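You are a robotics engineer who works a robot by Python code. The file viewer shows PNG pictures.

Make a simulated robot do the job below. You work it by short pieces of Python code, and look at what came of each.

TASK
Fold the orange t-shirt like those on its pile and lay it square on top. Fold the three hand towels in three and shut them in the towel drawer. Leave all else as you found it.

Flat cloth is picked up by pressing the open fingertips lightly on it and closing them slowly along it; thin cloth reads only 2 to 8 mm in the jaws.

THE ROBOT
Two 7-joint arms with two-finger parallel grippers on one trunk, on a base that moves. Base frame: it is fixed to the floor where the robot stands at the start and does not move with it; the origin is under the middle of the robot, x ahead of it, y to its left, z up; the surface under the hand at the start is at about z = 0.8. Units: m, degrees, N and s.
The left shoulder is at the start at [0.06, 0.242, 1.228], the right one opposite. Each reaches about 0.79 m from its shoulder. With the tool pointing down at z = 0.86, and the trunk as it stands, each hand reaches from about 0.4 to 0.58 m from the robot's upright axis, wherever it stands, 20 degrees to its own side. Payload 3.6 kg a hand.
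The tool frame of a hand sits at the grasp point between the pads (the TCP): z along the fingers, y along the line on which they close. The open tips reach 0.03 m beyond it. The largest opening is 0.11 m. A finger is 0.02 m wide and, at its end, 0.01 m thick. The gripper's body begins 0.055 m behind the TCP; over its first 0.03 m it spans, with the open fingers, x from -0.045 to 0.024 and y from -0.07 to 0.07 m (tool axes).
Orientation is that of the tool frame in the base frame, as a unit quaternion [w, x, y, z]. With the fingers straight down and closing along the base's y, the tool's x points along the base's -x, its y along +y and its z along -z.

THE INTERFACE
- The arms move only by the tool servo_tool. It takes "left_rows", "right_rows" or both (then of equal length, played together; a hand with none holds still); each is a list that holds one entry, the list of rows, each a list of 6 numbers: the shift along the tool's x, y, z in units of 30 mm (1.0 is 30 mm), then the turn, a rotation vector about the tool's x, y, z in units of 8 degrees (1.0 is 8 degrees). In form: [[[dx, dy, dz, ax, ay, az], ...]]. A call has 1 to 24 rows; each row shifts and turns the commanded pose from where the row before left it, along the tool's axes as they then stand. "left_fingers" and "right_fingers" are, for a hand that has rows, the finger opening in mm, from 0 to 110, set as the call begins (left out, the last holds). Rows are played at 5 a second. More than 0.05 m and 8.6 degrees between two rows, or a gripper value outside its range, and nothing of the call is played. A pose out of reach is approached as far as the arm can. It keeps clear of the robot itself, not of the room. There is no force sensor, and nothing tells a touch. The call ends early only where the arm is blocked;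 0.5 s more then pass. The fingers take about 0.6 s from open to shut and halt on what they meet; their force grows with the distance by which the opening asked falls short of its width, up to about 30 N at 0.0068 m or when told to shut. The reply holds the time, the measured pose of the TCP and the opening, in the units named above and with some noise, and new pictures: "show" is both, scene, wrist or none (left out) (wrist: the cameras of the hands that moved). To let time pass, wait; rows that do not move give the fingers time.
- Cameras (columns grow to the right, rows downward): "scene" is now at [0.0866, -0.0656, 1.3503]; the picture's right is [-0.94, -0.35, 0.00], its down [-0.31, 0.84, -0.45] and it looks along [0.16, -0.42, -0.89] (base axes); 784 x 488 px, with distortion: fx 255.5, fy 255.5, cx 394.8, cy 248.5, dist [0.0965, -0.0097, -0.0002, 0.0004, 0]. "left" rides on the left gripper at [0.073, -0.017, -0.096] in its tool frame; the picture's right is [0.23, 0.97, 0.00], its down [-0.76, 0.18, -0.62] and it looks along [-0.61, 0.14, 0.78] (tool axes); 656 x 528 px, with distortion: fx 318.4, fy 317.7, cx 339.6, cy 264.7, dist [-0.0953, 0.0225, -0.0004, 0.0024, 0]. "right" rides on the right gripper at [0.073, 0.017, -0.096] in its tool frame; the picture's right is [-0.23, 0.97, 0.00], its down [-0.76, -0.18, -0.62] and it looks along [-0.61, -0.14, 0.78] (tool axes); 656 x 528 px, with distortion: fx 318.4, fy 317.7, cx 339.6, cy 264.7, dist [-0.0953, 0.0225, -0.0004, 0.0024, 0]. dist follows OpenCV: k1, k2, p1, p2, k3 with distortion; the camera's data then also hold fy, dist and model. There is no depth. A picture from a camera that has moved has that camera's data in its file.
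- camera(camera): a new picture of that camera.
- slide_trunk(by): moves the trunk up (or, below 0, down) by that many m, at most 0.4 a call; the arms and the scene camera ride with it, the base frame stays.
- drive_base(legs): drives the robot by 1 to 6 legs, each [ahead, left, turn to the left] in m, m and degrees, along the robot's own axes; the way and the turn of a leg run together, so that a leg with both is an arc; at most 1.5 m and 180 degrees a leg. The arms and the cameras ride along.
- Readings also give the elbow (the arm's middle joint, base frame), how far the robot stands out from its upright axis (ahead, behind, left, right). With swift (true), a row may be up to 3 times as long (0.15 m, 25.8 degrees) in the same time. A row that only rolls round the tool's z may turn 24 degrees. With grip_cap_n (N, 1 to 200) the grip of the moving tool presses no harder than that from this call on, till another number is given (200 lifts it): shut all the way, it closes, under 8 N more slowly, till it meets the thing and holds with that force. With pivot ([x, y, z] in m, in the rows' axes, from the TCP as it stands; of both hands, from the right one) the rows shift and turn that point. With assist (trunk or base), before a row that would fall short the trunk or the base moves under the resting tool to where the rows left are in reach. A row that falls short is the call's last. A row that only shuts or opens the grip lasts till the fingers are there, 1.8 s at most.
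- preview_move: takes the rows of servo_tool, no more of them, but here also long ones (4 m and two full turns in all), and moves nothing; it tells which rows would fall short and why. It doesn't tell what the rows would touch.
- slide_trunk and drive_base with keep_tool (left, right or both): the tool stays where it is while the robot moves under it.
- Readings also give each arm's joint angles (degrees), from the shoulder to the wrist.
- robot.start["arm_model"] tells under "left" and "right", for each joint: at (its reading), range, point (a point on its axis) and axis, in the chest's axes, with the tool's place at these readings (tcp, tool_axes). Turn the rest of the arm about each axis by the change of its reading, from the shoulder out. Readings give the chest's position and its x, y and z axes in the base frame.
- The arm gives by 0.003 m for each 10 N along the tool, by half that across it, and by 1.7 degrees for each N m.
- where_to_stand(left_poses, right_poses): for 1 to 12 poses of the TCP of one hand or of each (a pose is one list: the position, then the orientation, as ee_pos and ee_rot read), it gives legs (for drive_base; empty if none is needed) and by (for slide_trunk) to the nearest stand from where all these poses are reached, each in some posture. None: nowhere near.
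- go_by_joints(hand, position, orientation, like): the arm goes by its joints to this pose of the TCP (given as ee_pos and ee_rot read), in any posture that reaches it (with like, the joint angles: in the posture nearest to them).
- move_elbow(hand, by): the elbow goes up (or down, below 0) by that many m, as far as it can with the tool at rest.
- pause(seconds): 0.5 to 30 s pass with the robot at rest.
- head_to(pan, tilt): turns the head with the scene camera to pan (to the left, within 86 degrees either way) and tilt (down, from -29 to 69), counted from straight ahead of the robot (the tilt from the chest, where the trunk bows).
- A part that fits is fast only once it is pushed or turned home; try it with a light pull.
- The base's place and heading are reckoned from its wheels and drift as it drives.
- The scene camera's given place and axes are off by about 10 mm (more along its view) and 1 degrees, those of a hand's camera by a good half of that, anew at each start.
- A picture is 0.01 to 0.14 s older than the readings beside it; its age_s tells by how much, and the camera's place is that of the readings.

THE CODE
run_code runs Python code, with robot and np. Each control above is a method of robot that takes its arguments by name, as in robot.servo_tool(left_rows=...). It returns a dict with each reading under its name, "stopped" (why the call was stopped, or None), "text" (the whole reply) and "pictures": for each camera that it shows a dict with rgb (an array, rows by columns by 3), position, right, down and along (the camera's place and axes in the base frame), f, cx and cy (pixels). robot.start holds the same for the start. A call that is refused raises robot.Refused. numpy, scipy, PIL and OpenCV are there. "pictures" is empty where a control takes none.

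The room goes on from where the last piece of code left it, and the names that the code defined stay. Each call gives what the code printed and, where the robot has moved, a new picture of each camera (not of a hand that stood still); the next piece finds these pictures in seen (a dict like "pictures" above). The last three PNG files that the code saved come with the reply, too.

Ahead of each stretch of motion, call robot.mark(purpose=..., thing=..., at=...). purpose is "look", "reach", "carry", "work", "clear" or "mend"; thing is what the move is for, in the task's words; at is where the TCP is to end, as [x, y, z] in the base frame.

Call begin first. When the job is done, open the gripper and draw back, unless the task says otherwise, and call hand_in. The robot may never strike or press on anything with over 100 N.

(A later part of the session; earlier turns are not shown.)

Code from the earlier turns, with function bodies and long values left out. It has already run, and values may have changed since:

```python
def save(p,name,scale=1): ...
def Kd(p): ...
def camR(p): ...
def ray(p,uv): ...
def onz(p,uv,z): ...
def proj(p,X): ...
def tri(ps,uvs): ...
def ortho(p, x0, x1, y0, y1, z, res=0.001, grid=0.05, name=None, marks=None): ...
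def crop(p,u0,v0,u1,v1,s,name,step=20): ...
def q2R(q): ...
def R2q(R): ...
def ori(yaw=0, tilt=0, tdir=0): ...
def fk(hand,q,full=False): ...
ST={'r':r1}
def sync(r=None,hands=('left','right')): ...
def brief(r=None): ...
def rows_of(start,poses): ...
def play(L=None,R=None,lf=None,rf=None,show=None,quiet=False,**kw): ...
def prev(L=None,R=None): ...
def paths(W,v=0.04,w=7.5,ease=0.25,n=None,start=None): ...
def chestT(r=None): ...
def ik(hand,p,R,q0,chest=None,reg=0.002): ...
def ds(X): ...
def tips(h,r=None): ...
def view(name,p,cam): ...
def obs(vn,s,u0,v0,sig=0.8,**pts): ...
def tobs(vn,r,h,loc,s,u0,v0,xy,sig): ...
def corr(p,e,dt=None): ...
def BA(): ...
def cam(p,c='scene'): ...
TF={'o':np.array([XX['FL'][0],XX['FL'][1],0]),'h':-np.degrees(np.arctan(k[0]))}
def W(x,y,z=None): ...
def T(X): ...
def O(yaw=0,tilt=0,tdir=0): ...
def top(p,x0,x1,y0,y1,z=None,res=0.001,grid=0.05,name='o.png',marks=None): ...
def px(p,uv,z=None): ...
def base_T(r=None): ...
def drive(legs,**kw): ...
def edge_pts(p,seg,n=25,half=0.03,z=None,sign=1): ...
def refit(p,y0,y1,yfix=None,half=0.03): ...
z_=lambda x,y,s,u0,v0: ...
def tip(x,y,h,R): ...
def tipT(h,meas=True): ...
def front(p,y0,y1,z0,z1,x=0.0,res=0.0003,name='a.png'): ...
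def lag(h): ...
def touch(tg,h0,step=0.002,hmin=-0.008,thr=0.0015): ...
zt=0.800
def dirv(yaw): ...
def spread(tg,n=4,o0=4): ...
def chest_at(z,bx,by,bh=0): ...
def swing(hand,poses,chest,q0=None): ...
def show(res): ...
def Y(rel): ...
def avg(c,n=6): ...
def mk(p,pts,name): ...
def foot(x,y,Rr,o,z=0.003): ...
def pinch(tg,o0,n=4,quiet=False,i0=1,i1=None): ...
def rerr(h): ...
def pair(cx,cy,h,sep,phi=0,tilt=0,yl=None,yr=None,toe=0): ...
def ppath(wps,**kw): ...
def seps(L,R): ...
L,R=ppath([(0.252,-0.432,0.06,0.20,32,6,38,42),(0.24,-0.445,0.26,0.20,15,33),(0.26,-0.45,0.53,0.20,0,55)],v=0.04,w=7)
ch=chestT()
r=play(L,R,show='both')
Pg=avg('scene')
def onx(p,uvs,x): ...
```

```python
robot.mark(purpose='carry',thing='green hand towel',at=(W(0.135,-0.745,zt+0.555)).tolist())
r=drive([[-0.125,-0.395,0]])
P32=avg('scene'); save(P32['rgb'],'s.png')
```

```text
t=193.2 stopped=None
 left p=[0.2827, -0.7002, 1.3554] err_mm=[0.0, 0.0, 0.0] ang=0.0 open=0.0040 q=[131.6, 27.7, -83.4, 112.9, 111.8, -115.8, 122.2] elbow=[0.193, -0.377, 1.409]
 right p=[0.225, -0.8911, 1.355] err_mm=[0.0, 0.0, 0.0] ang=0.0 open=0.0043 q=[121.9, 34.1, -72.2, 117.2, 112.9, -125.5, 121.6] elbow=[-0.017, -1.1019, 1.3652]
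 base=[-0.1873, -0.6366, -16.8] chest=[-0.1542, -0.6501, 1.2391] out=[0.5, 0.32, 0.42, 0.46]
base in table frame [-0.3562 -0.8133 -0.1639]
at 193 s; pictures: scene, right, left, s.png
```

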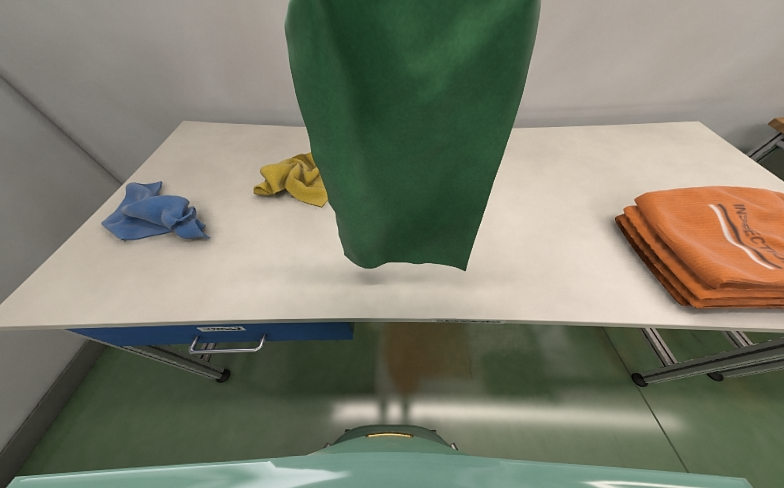

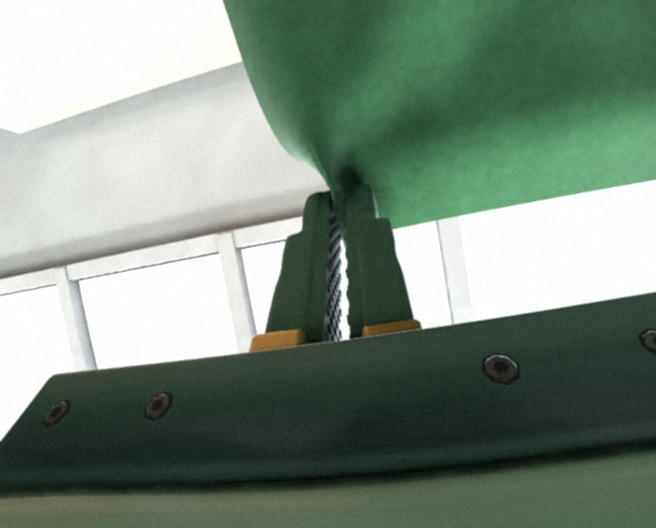

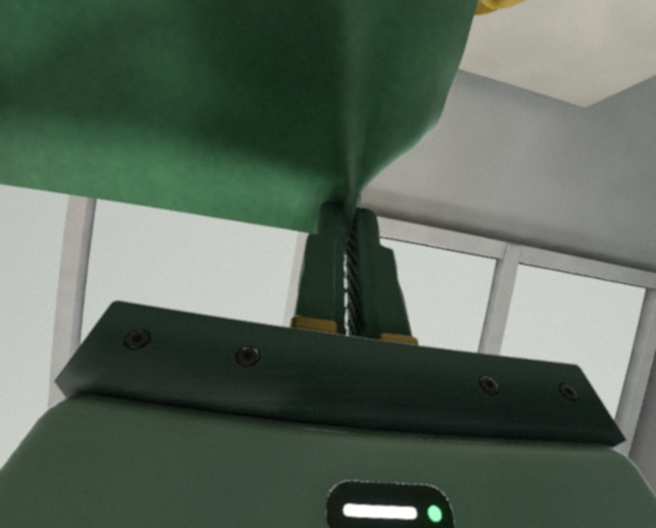

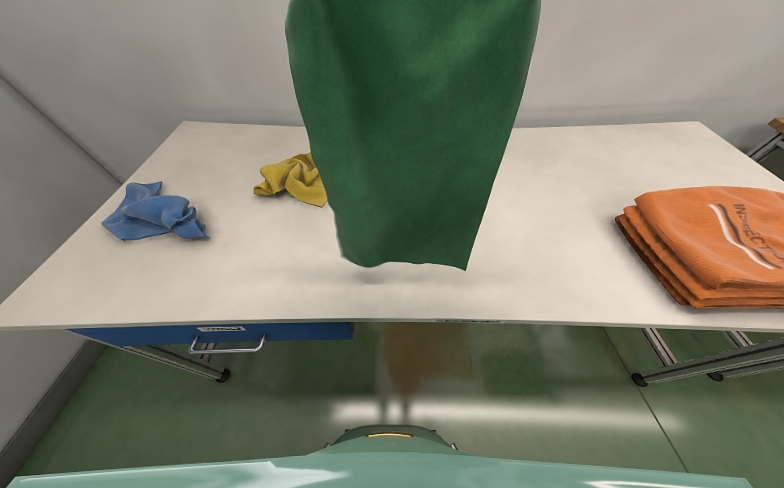

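```python
refit(P32,-0.3,-1.35)
print(px(P32,[[184,121.5],[209.5,238]],0.80), px(P32,[[209.5,238]],0.81), px(P32,[[322,207]],0.816))
crop(P32,425,310,515,332,10,'a.png',10)
dy=px(P32,[[209.5,238]],0.81)[0,1]-(-0.3325); print(dy); TF['o']=W(0,dy,0); print(np.round(base_T(),4),tipT('left'),tipT('right'))
```

```text
edge n 40 x at mid 0.0077 angle 0.00 rms 0.0004
base in table frame [-0.3639 -0.8133 -0.1614]
[[ 0.8163  0.0029  0.8   ]
 [ 0.2322 -0.3174  0.8   ]] [[ 0.2242 -0.3261  0.81  ]] [[ 0.3449 -0.6029  0.816 ]]
0.006400000000000017
[-0.3639 -0.8197 -0.1614] [ 0.1291 -0.746   0.53  ] [ 0.1286 -0.9454  0.5297]
at 193 s; pictures: a.png
```

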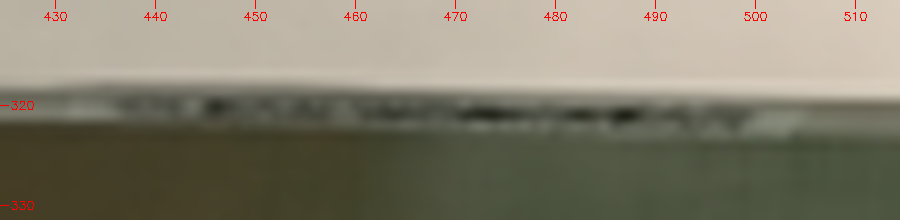

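```python
cy=-0.846
L1,R1=ppath([(0.42,cy,0.522,0.20,0,58)],v=0.03,ease=0.8)
st={'left':L1[-1],'right':R1[-1]}
L2,R2=ppath([(0.36,cy,0.467,0.20,0,55),(0.20,cy,0.307,0.20,0,46),(0.075,cy,0.182,0.20,0,30)],v=0.026,ease=0.4,start=st)
print(len(L1),len(L2)); pv=prev(L1+L2,R1+R2)
```

```text
16 24
PREVIEW: every row is in reach
at 195 s; pictures: scene
```

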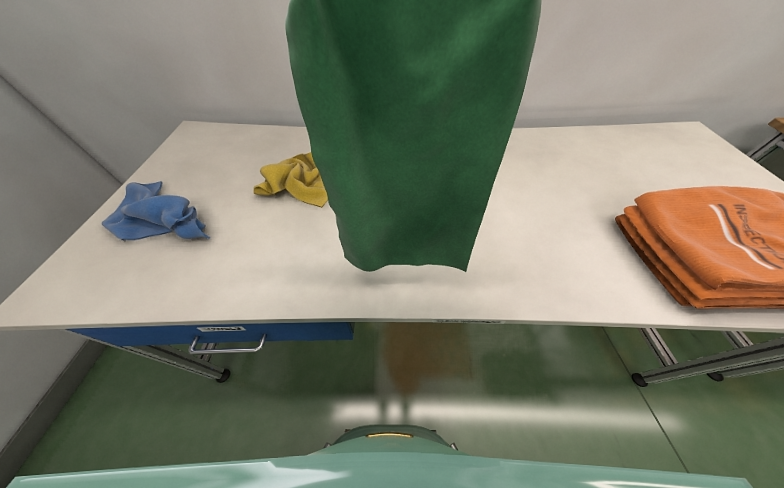

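```python
robot.mark(purpose='work',thing='green hand towel',at=L2[-1][0].tolist())
r=play(L1,R1,show='scene'); Pa=cam(r['pictures']['scene']); save(Pa['rgb'],'a.png')
r=play(L2,R2,show='both')
P33=avg('scene'); top(P33,-0.1,0.6,-1.15,-0.55,0.803,0.001,0.05,'t.png')
```

```text
t=199.7 stopped=None
 left p=[0.5604, -0.7824, 1.3455] err_mm=[-0.1, 0.8, -0.9] ang=0.2 open=0.0041 q=[115.6, -9.5, -75.6, 13.3, 78.3, -68.3, 45.8] elbow=[0.183, -0.5819, 1.3449]
 right p=[0.5041, -0.974, 1.347] err_mm=[0.8, 0.8, 0.6] ang=0.4 open=0.0043 q=[111.0, 1.2, -64.1, 29.8, 69.3, -75.5, 49.5] elbow=[0.086, -0.9542, 1.33]
 base=[-0.1872, -0.6364, -16.8] chest=[-0.1534, -0.6495, 1.2386] out=[0.79, 0.32, 0.3, 0.31]
t=205.2 stopped=None
 left p=[0.2397, -0.6874, 1.014] err_mm=[-0.3, -0.0, 1.0] ang=0.2 open=0.0041 q=[92.3, 28.4, -98.4, 126.4, 86.1, -107.9, 135.2] elbow=[0.2451, -0.3889, 1.214]
 right p=[0.182, -0.878, 1.0145] err_mm=[-0.7, 1.0, 1.5] ang=0.1 open=0.0043 q=[78.3, 38.0, -84.0, 130.9, 85.2, -117.0, 127.8] elbow=[-0.0129, -1.1209, 1.16]
 base=[-0.1872, -0.6364, -16.8] chest=[-0.1538, -0.6494, 1.2389] out=[0.45, 0.32, 0.42, 0.47]
at 205 s; pictures: scene, right, left, a.png, t.png
```

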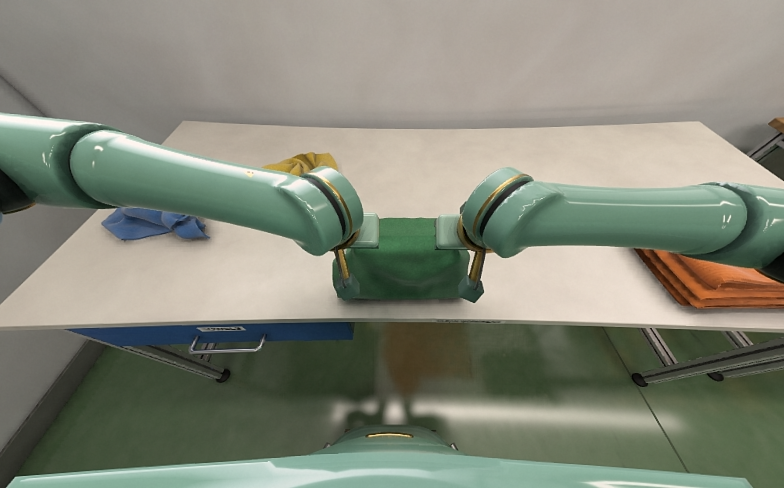

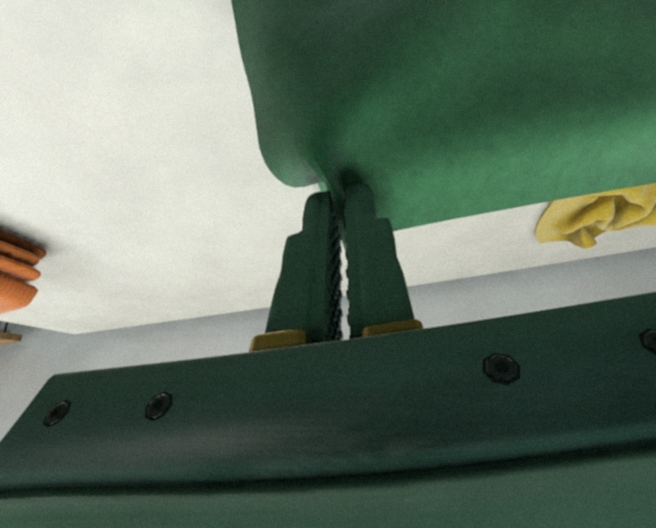

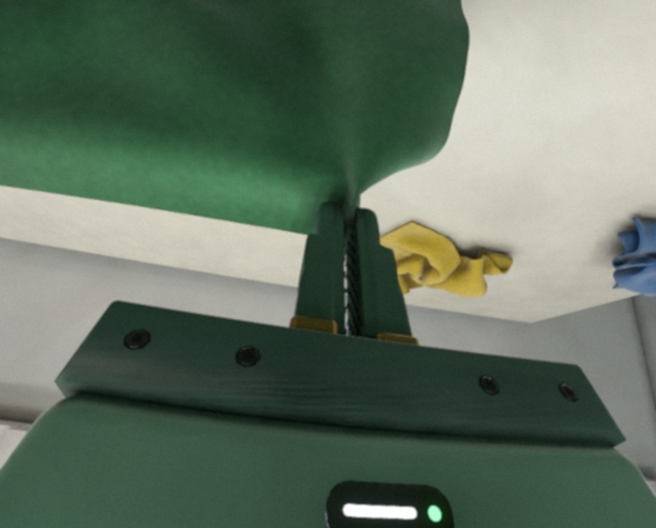

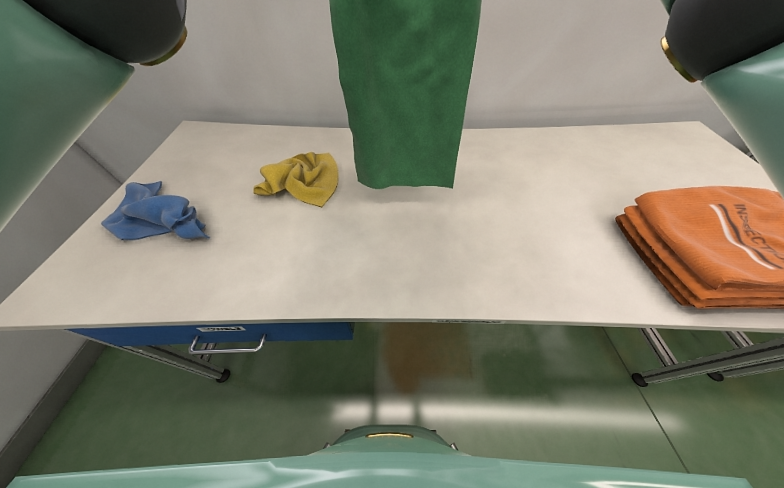

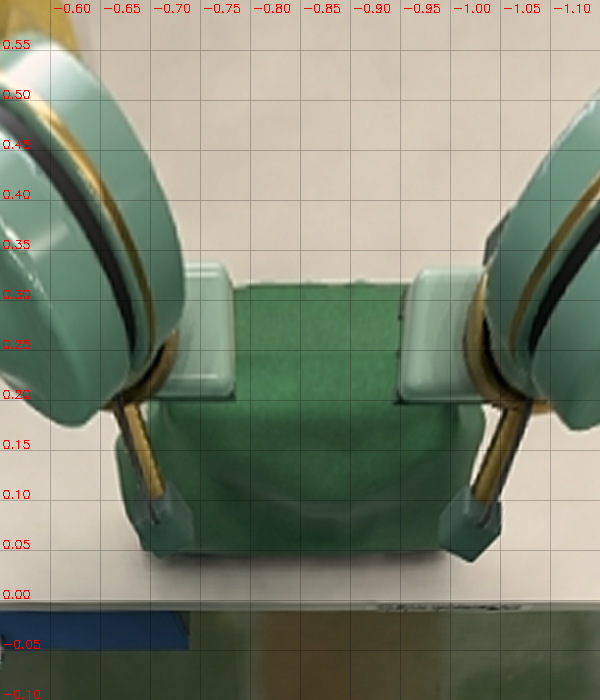

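```python
for d in (0.0,0.01,0.02,0.03,0.04,0.05):
    a=onx(Pa,[(453,188.5),(415,186)],0.42-d); b=onx(P32,[(466,270.5),(420,264)],0.129-d)
    print(d,'far',a[:,1],(0.8+0.522-a[:,2]).round(3),'near',b[:,1],(0.8+0.53-b[:,2]).round(3))
crop(P33,325,195,495,315,6,'a.png',10)
print(px(P33,[[400,217.5],[400,300]],0.803),tipT('left'),tipT('right'))
```

```text
0.0 far [-1.018 -0.896] [0.493 0.484] near [-1.019 -0.895] [0.529 0.5  ]
0.01 far [-1.015 -0.895] [0.485 0.475] near [-1.013 -0.893] [0.513 0.484]
0.02 far [-1.012 -0.893] [0.476 0.467] near [-1.008 -0.891] [0.497 0.469]
0.03 far [-1.009 -0.892] [0.468 0.459] near [-1.002 -0.889] [0.481 0.454]
0.04 far [-1.006 -0.891] [0.46 0.45] near [-0.997 -0.887] [0.465 0.438]
0.05 far [-1.003 -0.89 ] [0.451 0.442] near [-0.991 -0.885] [0.448 0.423]
[[ 0.3167 -0.8478  0.803 ]
 [ 0.0428 -0.8441  0.803 ]] [ 0.0747 -0.7462  0.183 ] [ 0.0741 -0.9452  0.1835]
at 205 s; pictures: a.png
```

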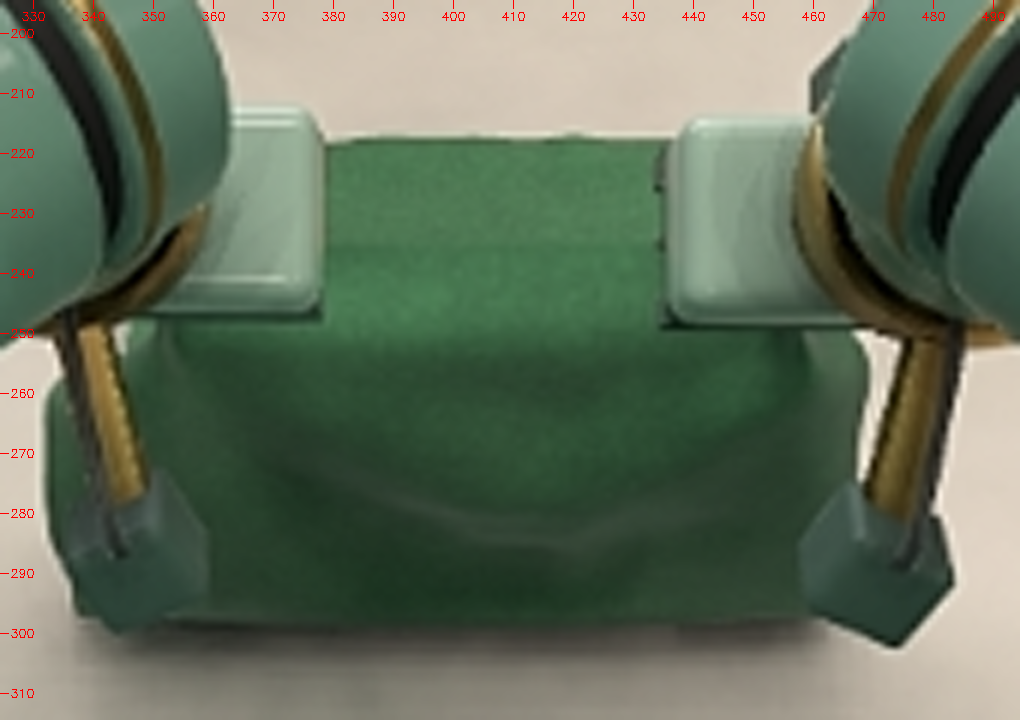

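```python
L1,R1=ppath([(0.018,cy,0.127,0.20,0,24)],v=0.025,ease=0.6)
st={'left':L1[-1],'right':R1[-1]}
L2,R2=ppath([(0.07,cy,0.065,0.20,0,12),(0.118,cy,0.025,0.20,0,2)],v=0.022,ease=0.5,start=st)
pv=prev(L1+L2,R1+R2)
if 'every row' in pv['text']:
    robot.mark(purpose='work',thing='green hand towel',at=L2[-1][0].tolist())
    r=play(L1+L2,R1+R2,show='both')
    P34=avg('scene'); top(P34,-0.1,0.5,-1.15,-0.55,0.805,0.001,0.05,'t.png')
```

```text
PREVIEW: every row is in reach
t=210.4 stopped=None
 left p=[0.2952, -0.7037, 0.8554] err_mm=[0.6, -0.0, 0.1] ang=0.2 open=0.0041 q=[75.3, 19.8, -95.7, 82.9, 95.8, -88.8, 93.3] elbow=[0.228, -0.4299, 1.127]
 right p=[0.2376, -0.894, 0.8558] err_mm=[0.3, 1.3, 0.5] ang=0.3 open=0.0043 q=[66.4, 26.6, -82.6, 86.9, 92.1, -97.6, 90.0] elbow=[0.007, -1.0691, 1.0961]
 base=[-0.1872, -0.6364, -16.8] chest=[-0.1536, -0.6494, 1.2389] out=[0.53, 0.32, 0.38, 0.42]
at 210 s; pictures: scene, right, left, t.png
```

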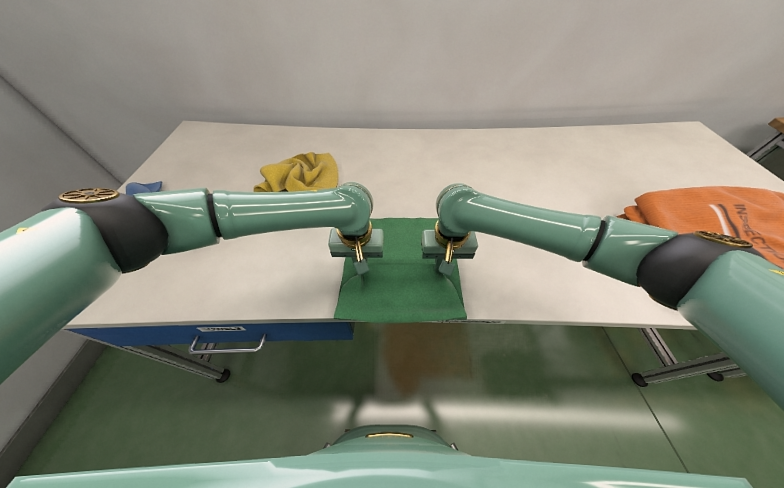

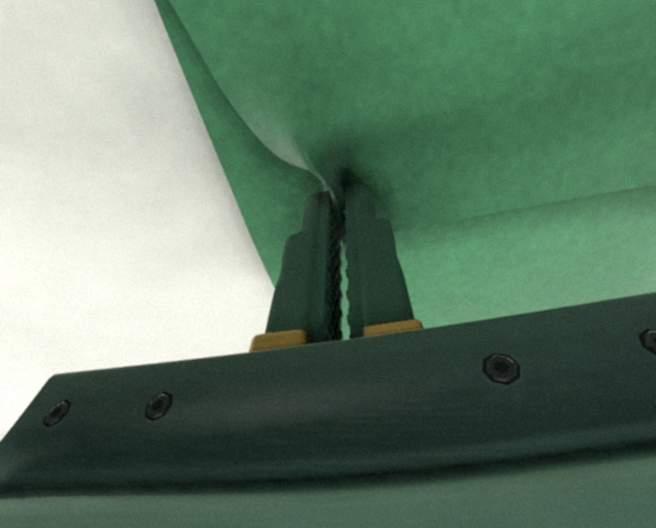

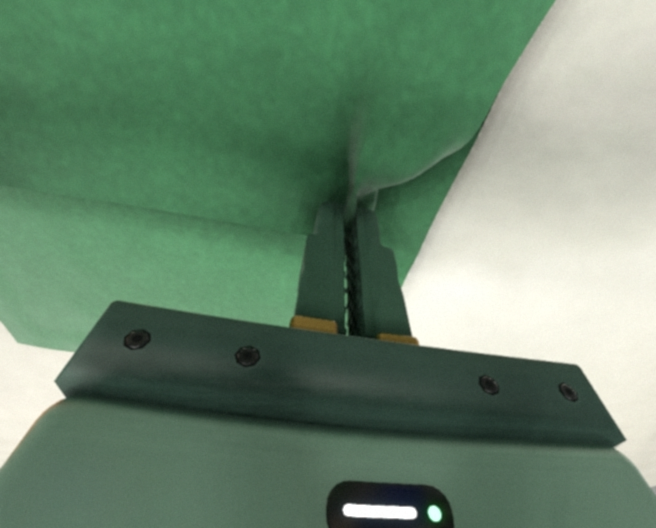

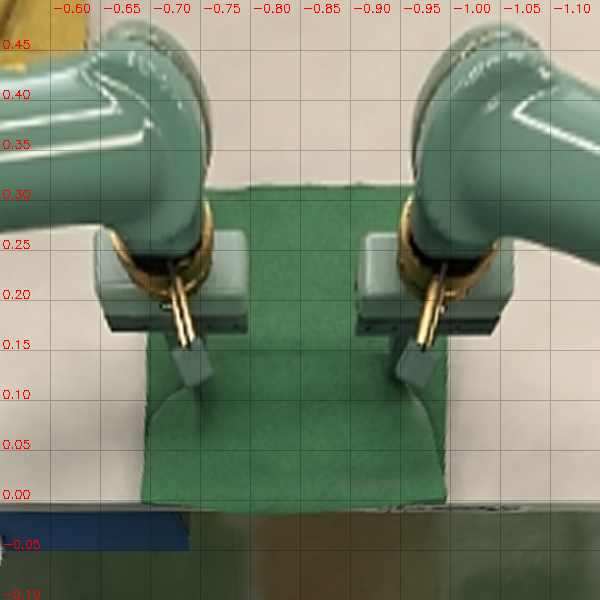

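```python
L,R=ppath([(0.137,cy,0.016,0.20,0,0),(0.138,cy,0.0105,0.20,0,0)],v=0.01,ease=0.5)
r=play(L,R); print(lag('left'),lag('right'))
hh=touch({'left':(0.138,cy+0.1,O(0)),'right':(0.138,cy-0.1,O(0))},0.0105,step=0.002,hmin=0.003,thr=0.0009); print(hh)
P35=avg('scene'); top(P35,-0.1,0.5,-1.15,-0.55,0.805,0.001,0.05,'t.png')
```

```text
t=211.7 stopped=None
 left p=[0.3153, -0.7095, 0.8417] err_mm=[0.6, 0.2, 1.2] ang=0.2 open=0.0041 q=[73.8, 16.4, -94.1, 72.7, 98.1, -88.1, 85.5] elbow=[0.224, -0.448, 1.119]
 right p=[0.2576, -0.8998, 0.8414] err_mm=[0.2, 1.5, 0.9] ang=0.2 open=0.0043 q=[66.2, 22.5, -81.7, 76.8, 93.2, -96.6, 83.6] elbow=[0.0189, -1.051, 1.092]
 base=[-0.1872, -0.6364, -16.8] chest=[-0.1542, -0.6496, 1.2391] out=[0.56, 0.32, 0.37, 0.4]
0.0011999999999999789 0.0009000000000000119
left cmd h 0.0085 meas [ 0.1383 -0.7463  0.0103] lag 0.0018 t 212.4
right cmd h 0.0085 meas [ 0.1375 -0.9443  0.0103] lag 0.0018 t 212.4
{'left': 0.0085, 'right': 0.0085}
at 212 s; pictures: scene, right, left, t.png
```

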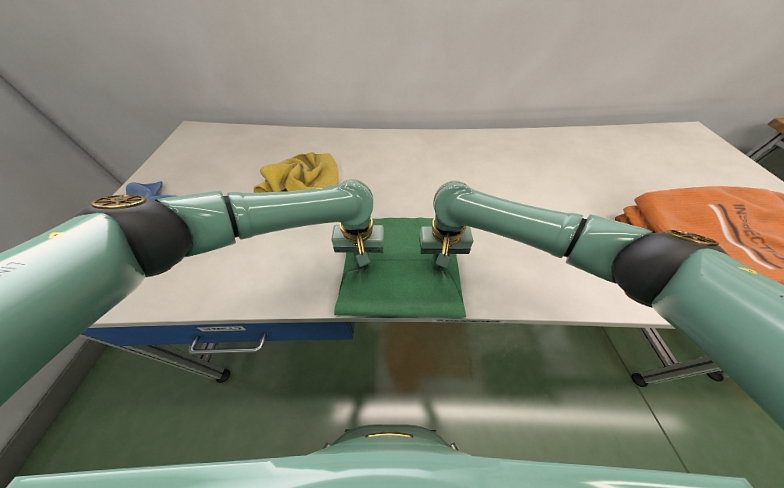

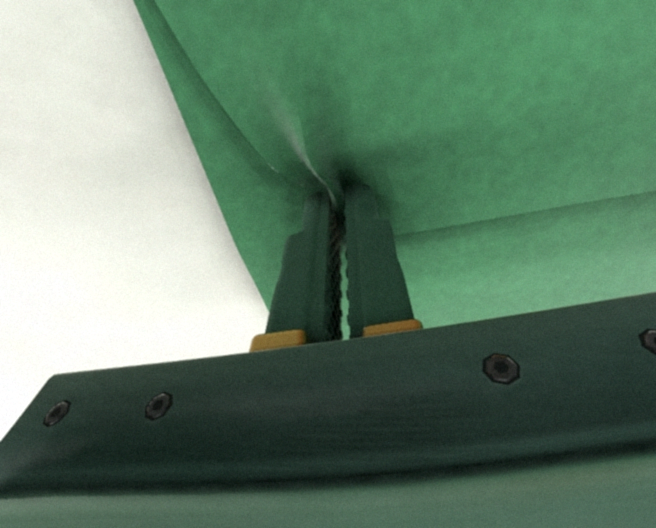

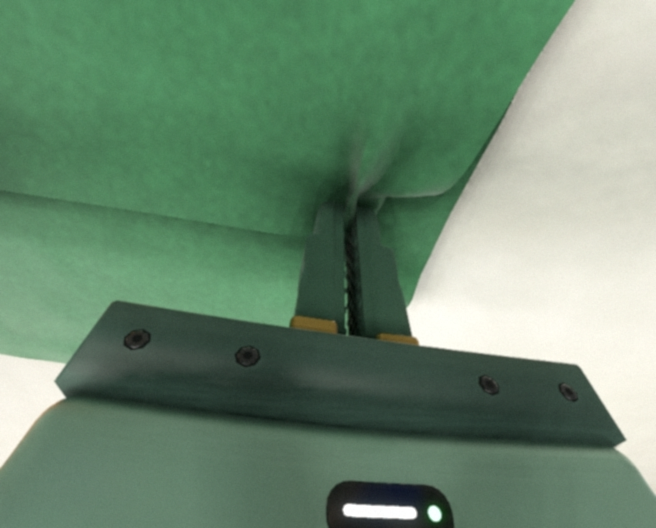

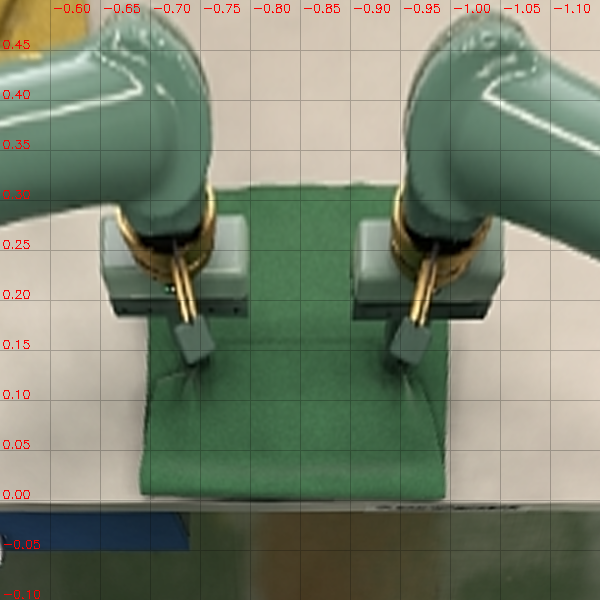

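```python
robot.mark(purpose='clear',thing='green hand towel',at=W(0.138,cy+0.12,zt+0.04).tolist())
r=spread({'left':((0.138,cy+0.1),(0,1),0.0098,O(0),44),'right':((0.138,cy-0.1),(0,-1),0.0098,O(0),38)},n=3,o0=4)
```

```text
t 213.2 {'left': (0.0043, 0.0007), 'right': (0.0043, 0.0011)}
t 213.9 {'left': (0.0172, 0.001), 'right': (0.0157, 0.0007)}
t 214.8 {'left': (0.0301, 0.001), 'right': (0.027, 0.0009)}
t 215.7 {'left': (0.0444, 0.0002), 'right': (0.0383, 0.0011)}
at 216 s; pictures: scene, right, left
```

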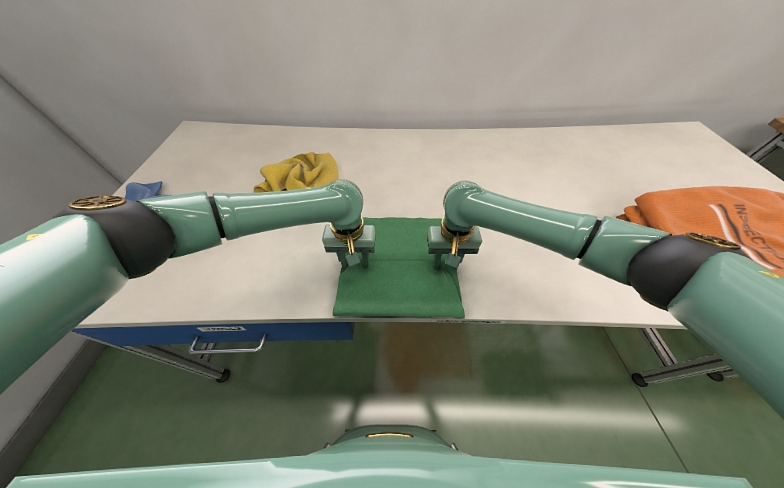

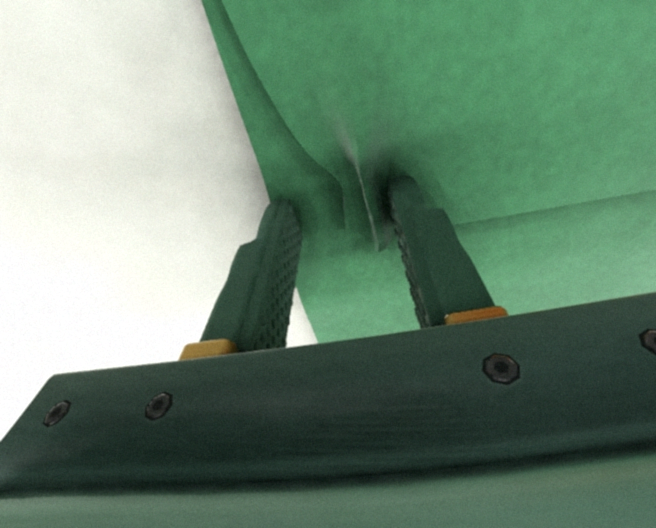

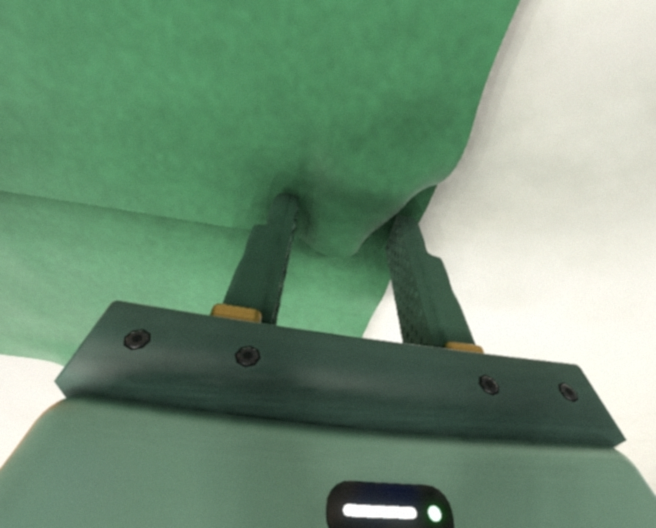

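```python
for th in (10,14,18,22):
    L,R=ppath([(0.15,cy,0.04,0.236,0,2),(0.30,cy,0.035,0.228,0,th),(0.30,cy,0.003,0.228,0,th)],v=0.035)
    print(th); pv=prev(L,R)
qL=ST['r']['left_joint angles']; qR=ST['r']['right_joint angles']
for bx in (-0.364,-0.42,-0.46):
    ch=chest_at(1.239,bx,-0.82)
    ps=[pair(x,cy,h,0.19,0,th) for x,h,th in ((0.13,0.075,55),(0.08,0.055,75),(0.045,0.025,95))]
    print(bx); show(swing('left',[p[0] for p in ps],ch,qL)); show(swing('right',[p[1] for p in ps],ch,qR))
```

```text
10
PREVIEW: left hand would fall short: row 6, 7, 8 (row 6: the arm is stretched; short by 0.017 m and 1.0 degrees; the last pose is in reach with the trunk moved by -0.15 m; with assist the robot looks for a place from which the rows are in reach)
right hand would fall short: row 6, 7, 8 (row 6: the arm is stretched; short by 0.006 m and 0.0 degrees; the last pose is in reach with the trunk moved by -0.15 m; with assist the robot looks for a place from which the rows are in reach)
14
PREVIEW: left hand would fall short: row 7, 8 (row 7: the arm is stretched; short by 0.008 m and 1.0 degrees; the last pose is in reach with the trunk moved by -0.1 m; with assist the robot looks for a place from which the rows are in reach)
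right hand would fall short: row 8 (row 8: the arm is stretched; short by 0.008 m and 0.0 degrees; the last pose is in reach with the trunk moved by -0.1 m; with assist the robot looks for a place from which the rows are in reach)
18
PREVIEW: every row is in reach
22
PREVIEW: every row is in reach
-0.364
    [26, 18, -57, 112, 7, -94, 89] err 0.000 0.0 elbow [-0.19, -0.5, 0.96]
    [20, 24, -73, 108, -28, -88, 112] err 0.000 0.0 elbow [-0.22, -0.48, 0.95]
    [18, 20, -83, 87, -55, -96, 141] err 0.000 0.0 elbow [-0.24, -0.5, 0.94]
    [13, 19, -41, 117, 4, -84, 72] err 0.000 0.0 elbow [-0.25, -1.14, 0.94]
    [6, 27, -55, 113, -38, -70, 100] err 0.000 0.0 elbow [-0.29, -1.18, 0.95]
    [7, 26, -66, 92, -70, -81, 138] err 0.000 0.0 elbow [-0.29, -1.17, 0.94]
-0.42
    [31, 15, -54, 102, 9, -86, 84] err 0.000 0.0 elbow [-0.22, -0.52, 0.97]
    [24, 21, -68, 101, -27, -79, 107] err 0.000 0.0 elbow [-0.26, -0.49, 0.95]
    [22, 18, -78, 81, -56, -88, 139] err 0.000 0.0 elbow [-0.27, -0.51, 0.95]
    [26, 21, -46, 107, 10, -81, 77] err 0.000 0.0 elbow [-0.24, -1.15, 0.96]
    [17, 27, -59, 106, -31, -70, 102] err 0.000 0.0 elbow [-0.29, -1.18, 0.96]
    [16, 24, -70, 87, -63, -80, 139] err 0.000 0.0 elbow [-0.3, -1.17, 0.95]
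-0.46
    [37, 14, -55, 93, 11, -81, 83] err 0.000 0.0 elbow [-0.23, -0.53, 0.98]
    [29, 19, -67, 95, -25, -75, 107] err 0.000 0.0 elbow [-0.27, -0.5, 0.96]
    [27, 16, -78, 76, -55, -84, 140] err 0.000 0.0 elbow [-0.29, -0.52, 0.95]
    [31, 18, -45, 98, 11, -77, 73] err 0.000 0.0 elbow [-0.26, -1.14, 0.97]
    [21, 24, -55, 99, -30, -64, 99] err 0.000 0.0 elbow [-0.31, -1.17, 0.96]
    [20, 22, -67, 81, -64, -74, 139] err 0.000 0.0 elbow [-0.32, -1.15, 0.95]
at 216 s; pictures: scene
```

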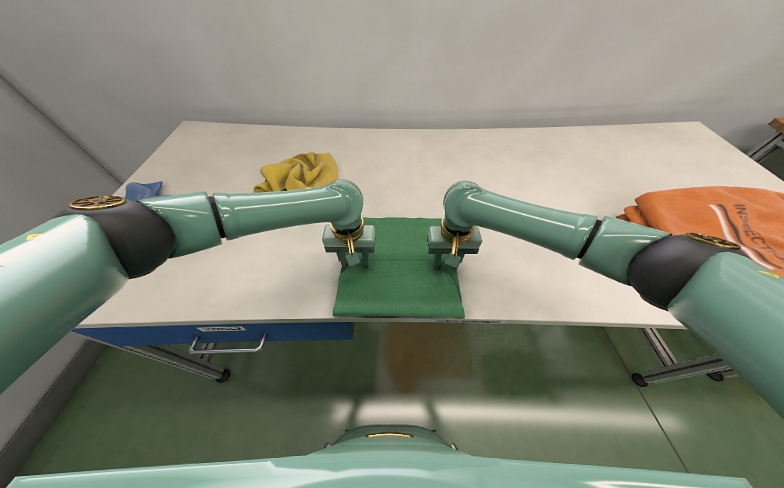

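```python
for thf in (95,85,75):
    L,R=ppath([(0.30,cy,0.035,0.228,0,20),(0.30,cy,0.004,0.228,0,20),(0.20,cy,0.085,0.19,0,45),(0.10,cy,0.065,0.19,0,0.78*thf),(0.045,cy,0.025,0.19,0,thf),(0.0,cy,0.03,0.23,0,thf)],v=0.035)
    print(thf,len(L)); pv=prev(L,R)
```

```text
95 21
PREVIEW: every row is in reach
85 20
PREVIEW: every row is in reach
75 20
PREVIEW: every row is in reach
at 216 s; pictures: scene
```

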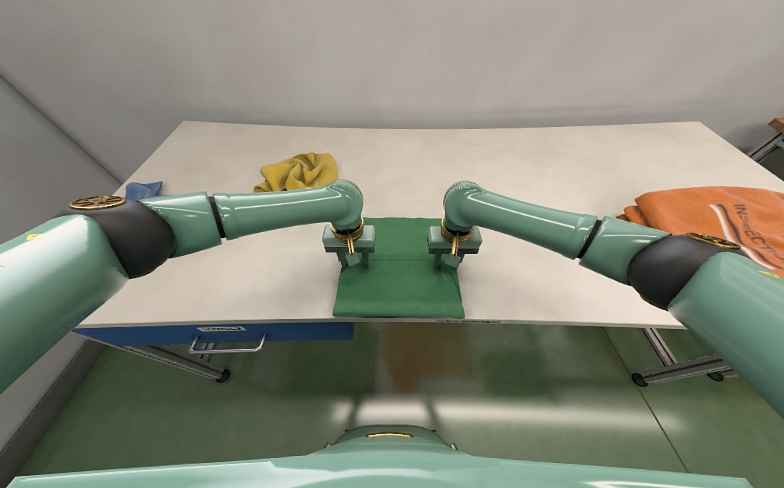

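```python
L,R=ppath([(0.142,cy,0.04,0.237,0,2),(0.22,cy,0.055,0.232,0,11),(0.303,cy,0.035,0.228,0,20)],v=0.035)
robot.mark(purpose='reach',thing='green hand towel',at=L[-1][0].tolist())
r=play(L,R,lf=42,rf=42,show='both')
HL=avg('left'); HR=avg('right'); P36=avg('scene')
RT=O(0,20,0)
mk(HL,foot(0.303,cy+0.114,RT,42),'a.png'); mk(HR,foot(0.303,cy-0.114,RT,42),'b.png')
top(P36,-0.1,0.5,-1.15,-0.55,0.805,0.001,0.05,'t.png')
```

```text
t=217.8 stopped=None
 left p=[0.4674, -0.7401, 0.8663] err_mm=[0.4, 0.5, -0.3] ang=0.3 open=0.0423 q=[75.5, 2.4, -87.1, 35.6, 82.2, -69.1, 59.1] elbow=[0.211, -0.524, 1.129]
 right p=[0.4021, -0.9579, 0.8672] err_mm=[0.4, 1.2, 0.6] ang=0.4 open=0.0423 q=[71.3, 9.3, -75.3, 42.9, 74.6, -73.8, 57.2] elbow=[0.063, -0.9911, 1.1129]
 base=[-0.1872, -0.6364, -16.8] chest=[-0.1537, -0.6496, 1.239] out=[0.68, 0.32, 0.3, 0.34]
at 218 s; pictures: scene, right, left, a.png, b.png, t.png
```

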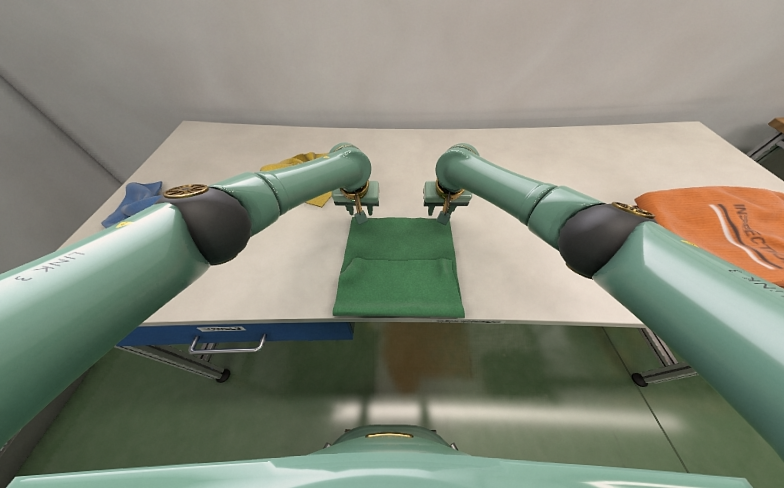

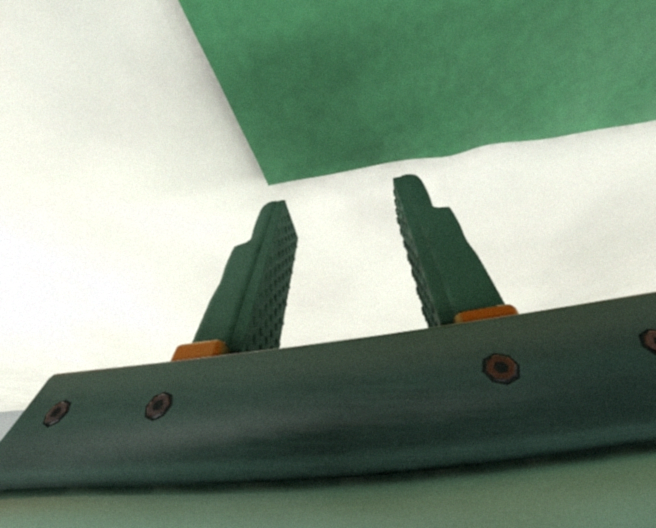

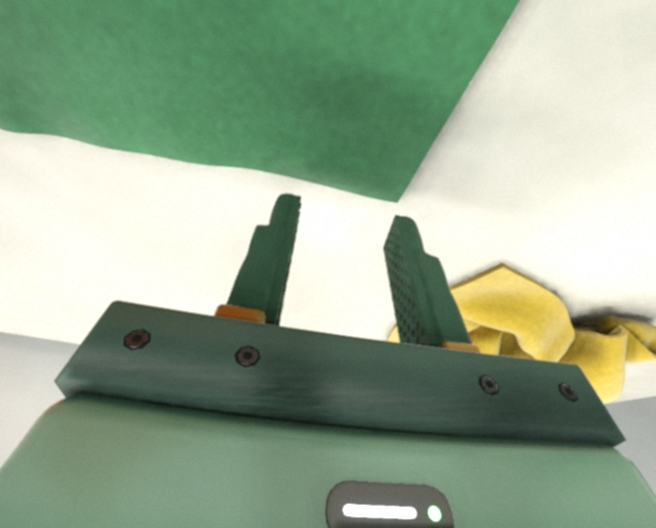

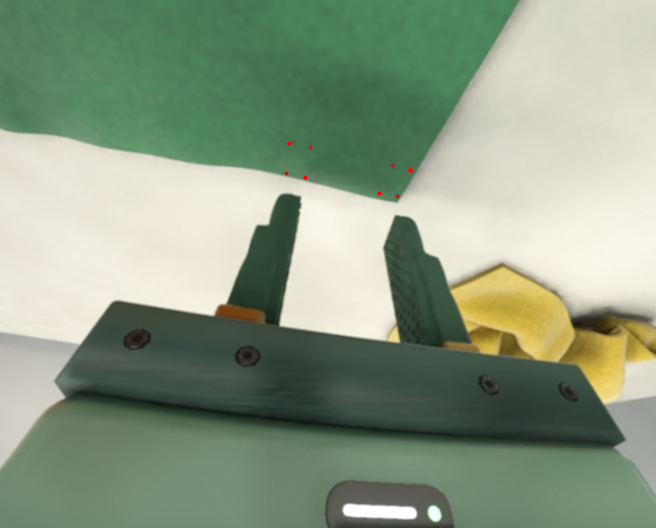

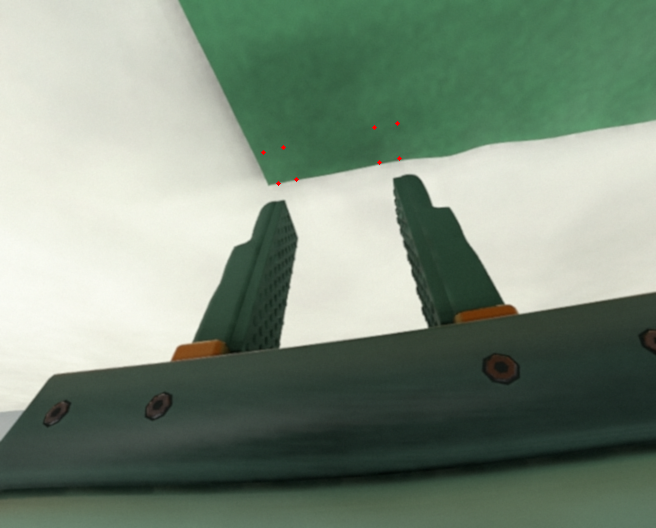

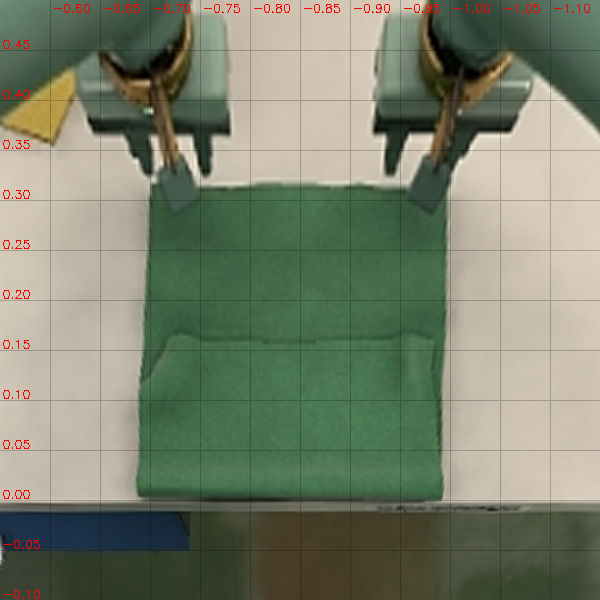

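```python
cy=-0.8485
L,R=ppath([(0.303,cy,0.008,0.227,0,20)],v=0.012,ease=0.6)
robot.mark(purpose='reach',thing='green hand towel',at=L[-1][0].tolist())
r=play(L,R); print(lag('left'),lag('right'))
hh=touch({'left':(0.303,cy+0.1135,RT),'right':(0.303,cy-0.1135,RT)},0.008,step=0.003,hmin=-0.005,thr=0.0022); print(hh)
```

```text
t=218.9 stopped=None
 left p=[0.4671, -0.743, 0.8393] err_mm=[1.0, 0.5, -0.3] ang=0.3 open=0.0423 q=[73.1, -3.4, -86.1, 23.4, 81.3, -63.4, 51.4] elbow=[0.195, -0.552, 1.118]
 right p=[0.4019, -0.9599, 0.8399] err_mm=[0.8, 1.1, 0.3] ang=0.4 open=0.0423 q=[69.6, 6.1, -75.2, 35.2, 73.0, -68.3, 52.0] elbow=[0.0649, -0.973, 1.1049]
 base=[-0.1872, -0.6364, -16.8] chest=[-0.1537, -0.6496, 1.2391] out=[0.68, 0.32, 0.3, 0.32]
-0.0003109800568339427 0.0002890199431659912
left cmd h 0.0050 meas [ 0.3034 -0.7341  0.0063] lag 0.0013 t 219.6
right cmd h 0.0050 meas [ 0.3034 -0.9612  0.0057] lag 0.0007 t 219.6
left cmd h 0.0020 meas [ 0.3041 -0.7343  0.0057] lag 0.0037 t 220.2
right cmd h 0.0020 meas [ 0.3034 -0.9611  0.0052] lag 0.0032 t 220.2
{'left': 0.002, 'right': 0.002}
at 220 s; pictures: scene, right, left
```

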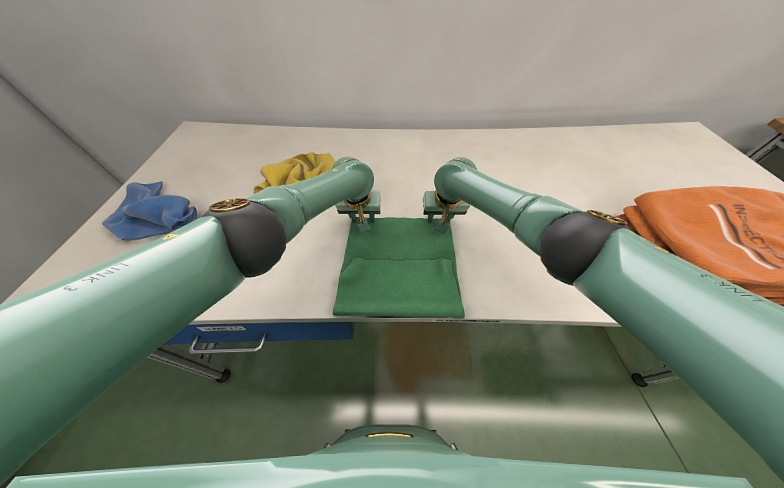

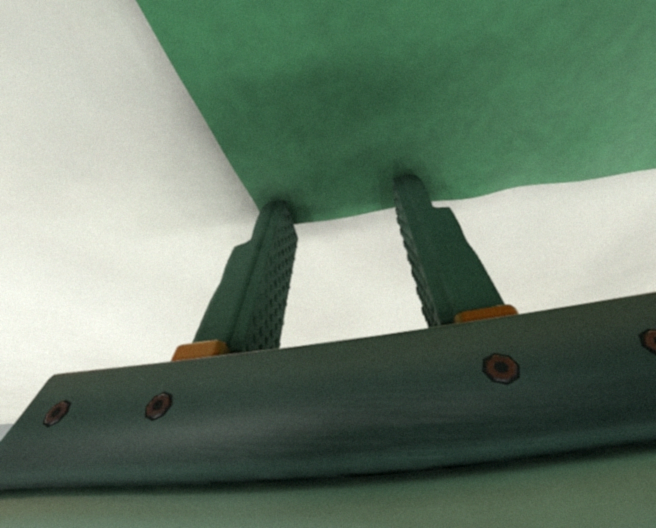

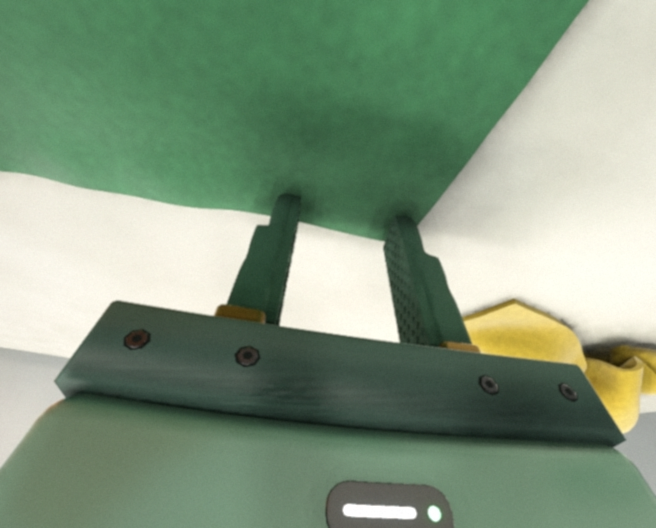

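```python
r=pinch({'left':(0.303,cy+0.1135,0.0022,RT,0,-0.018),'right':(0.303,cy-0.1135,0.002,RT,0,0.018)},42,n=4)
```

```text
t 221.5 {'left': (0.0319, 0.0036), 'right': (0.0316, 0.0034)}
t 222.2 {'left': (0.0206, 0.0033), 'right': (0.0203, 0.0034)}
t 223.4 {'left': (0.0128, 0.0034), 'right': (0.0105, 0.0032)}
t 224.0 {'left': (0.0061, 0.0035), 'right': (0.0041, 0.0033)}
at 224 s; pictures: scene, right, left
```

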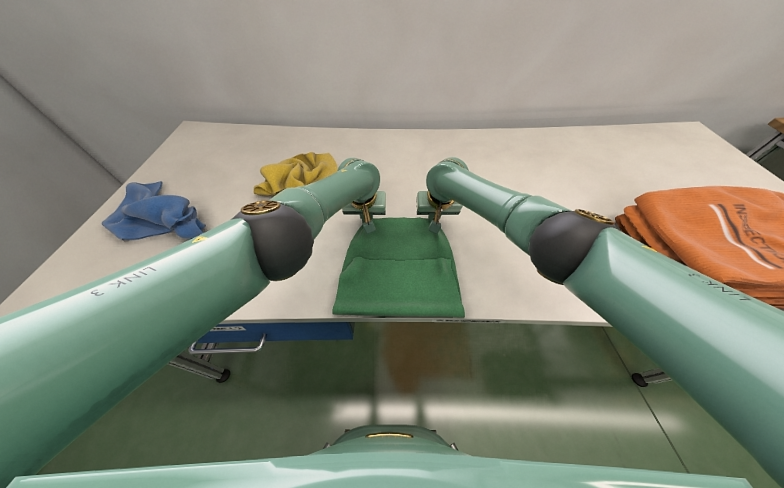

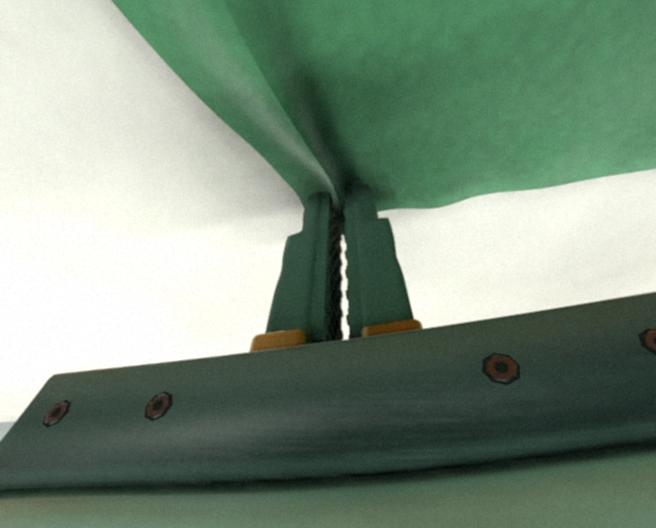

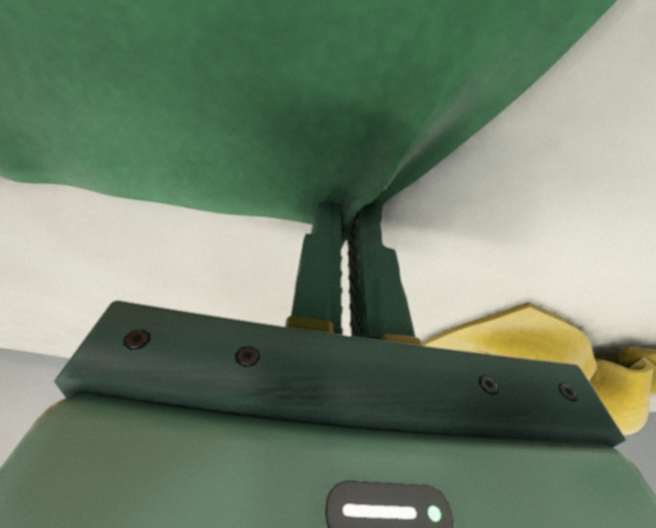

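```python
s=0.191
L,R=ppath([(0.278,cy,0.06,s,0,38),(0.21,cy+0.001,0.105,s,0,54),(0.13,cy+0.003,0.088,s,0,68),(0.066,cy+0.005,0.042,s,0,90)],v=0.025,w=5.5,ease=0.4)
pv=prev(L,R)
if 'every row' in pv['text']:
    robot.mark(purpose='work',thing='green hand towel',at=L[-1][0].tolist())
    r=play(L,R,show='both')
    P37=avg('scene'); top(P37,-0.1,0.4,-1.1,-0.6,0.815,0.0007,0.05,'t.png')
```

```text
PREVIEW: every row is in reach
t=228.3 stopped=None
 left p=[0.2168, -0.6762, 0.8521] err_mm=[0.4, 6.2, 0.1] ang=0.6 open=0.0054 q=[43.2, 22.0, -110.3, 96.4, -15.1, -120.4, 155.2] elbow=[0.1271, -0.3859, 0.9919]
 right p=[0.1623, -0.8648, 0.8523] err_mm=[0.6, 0.6, 0.3] ang=0.2 open=0.0040 q=[34.8, 29.9, -98.9, 99.2, -31.2, -106.5, 146.2] elbow=[-0.1151, -1.0501, 0.985]
 base=[-0.1872, -0.6364, -16.8] chest=[-0.1536, -0.6495, 1.2384] out=[0.43, 0.32, 0.4, 0.44]
at 228 s; pictures: scene, right, left, t.png
```

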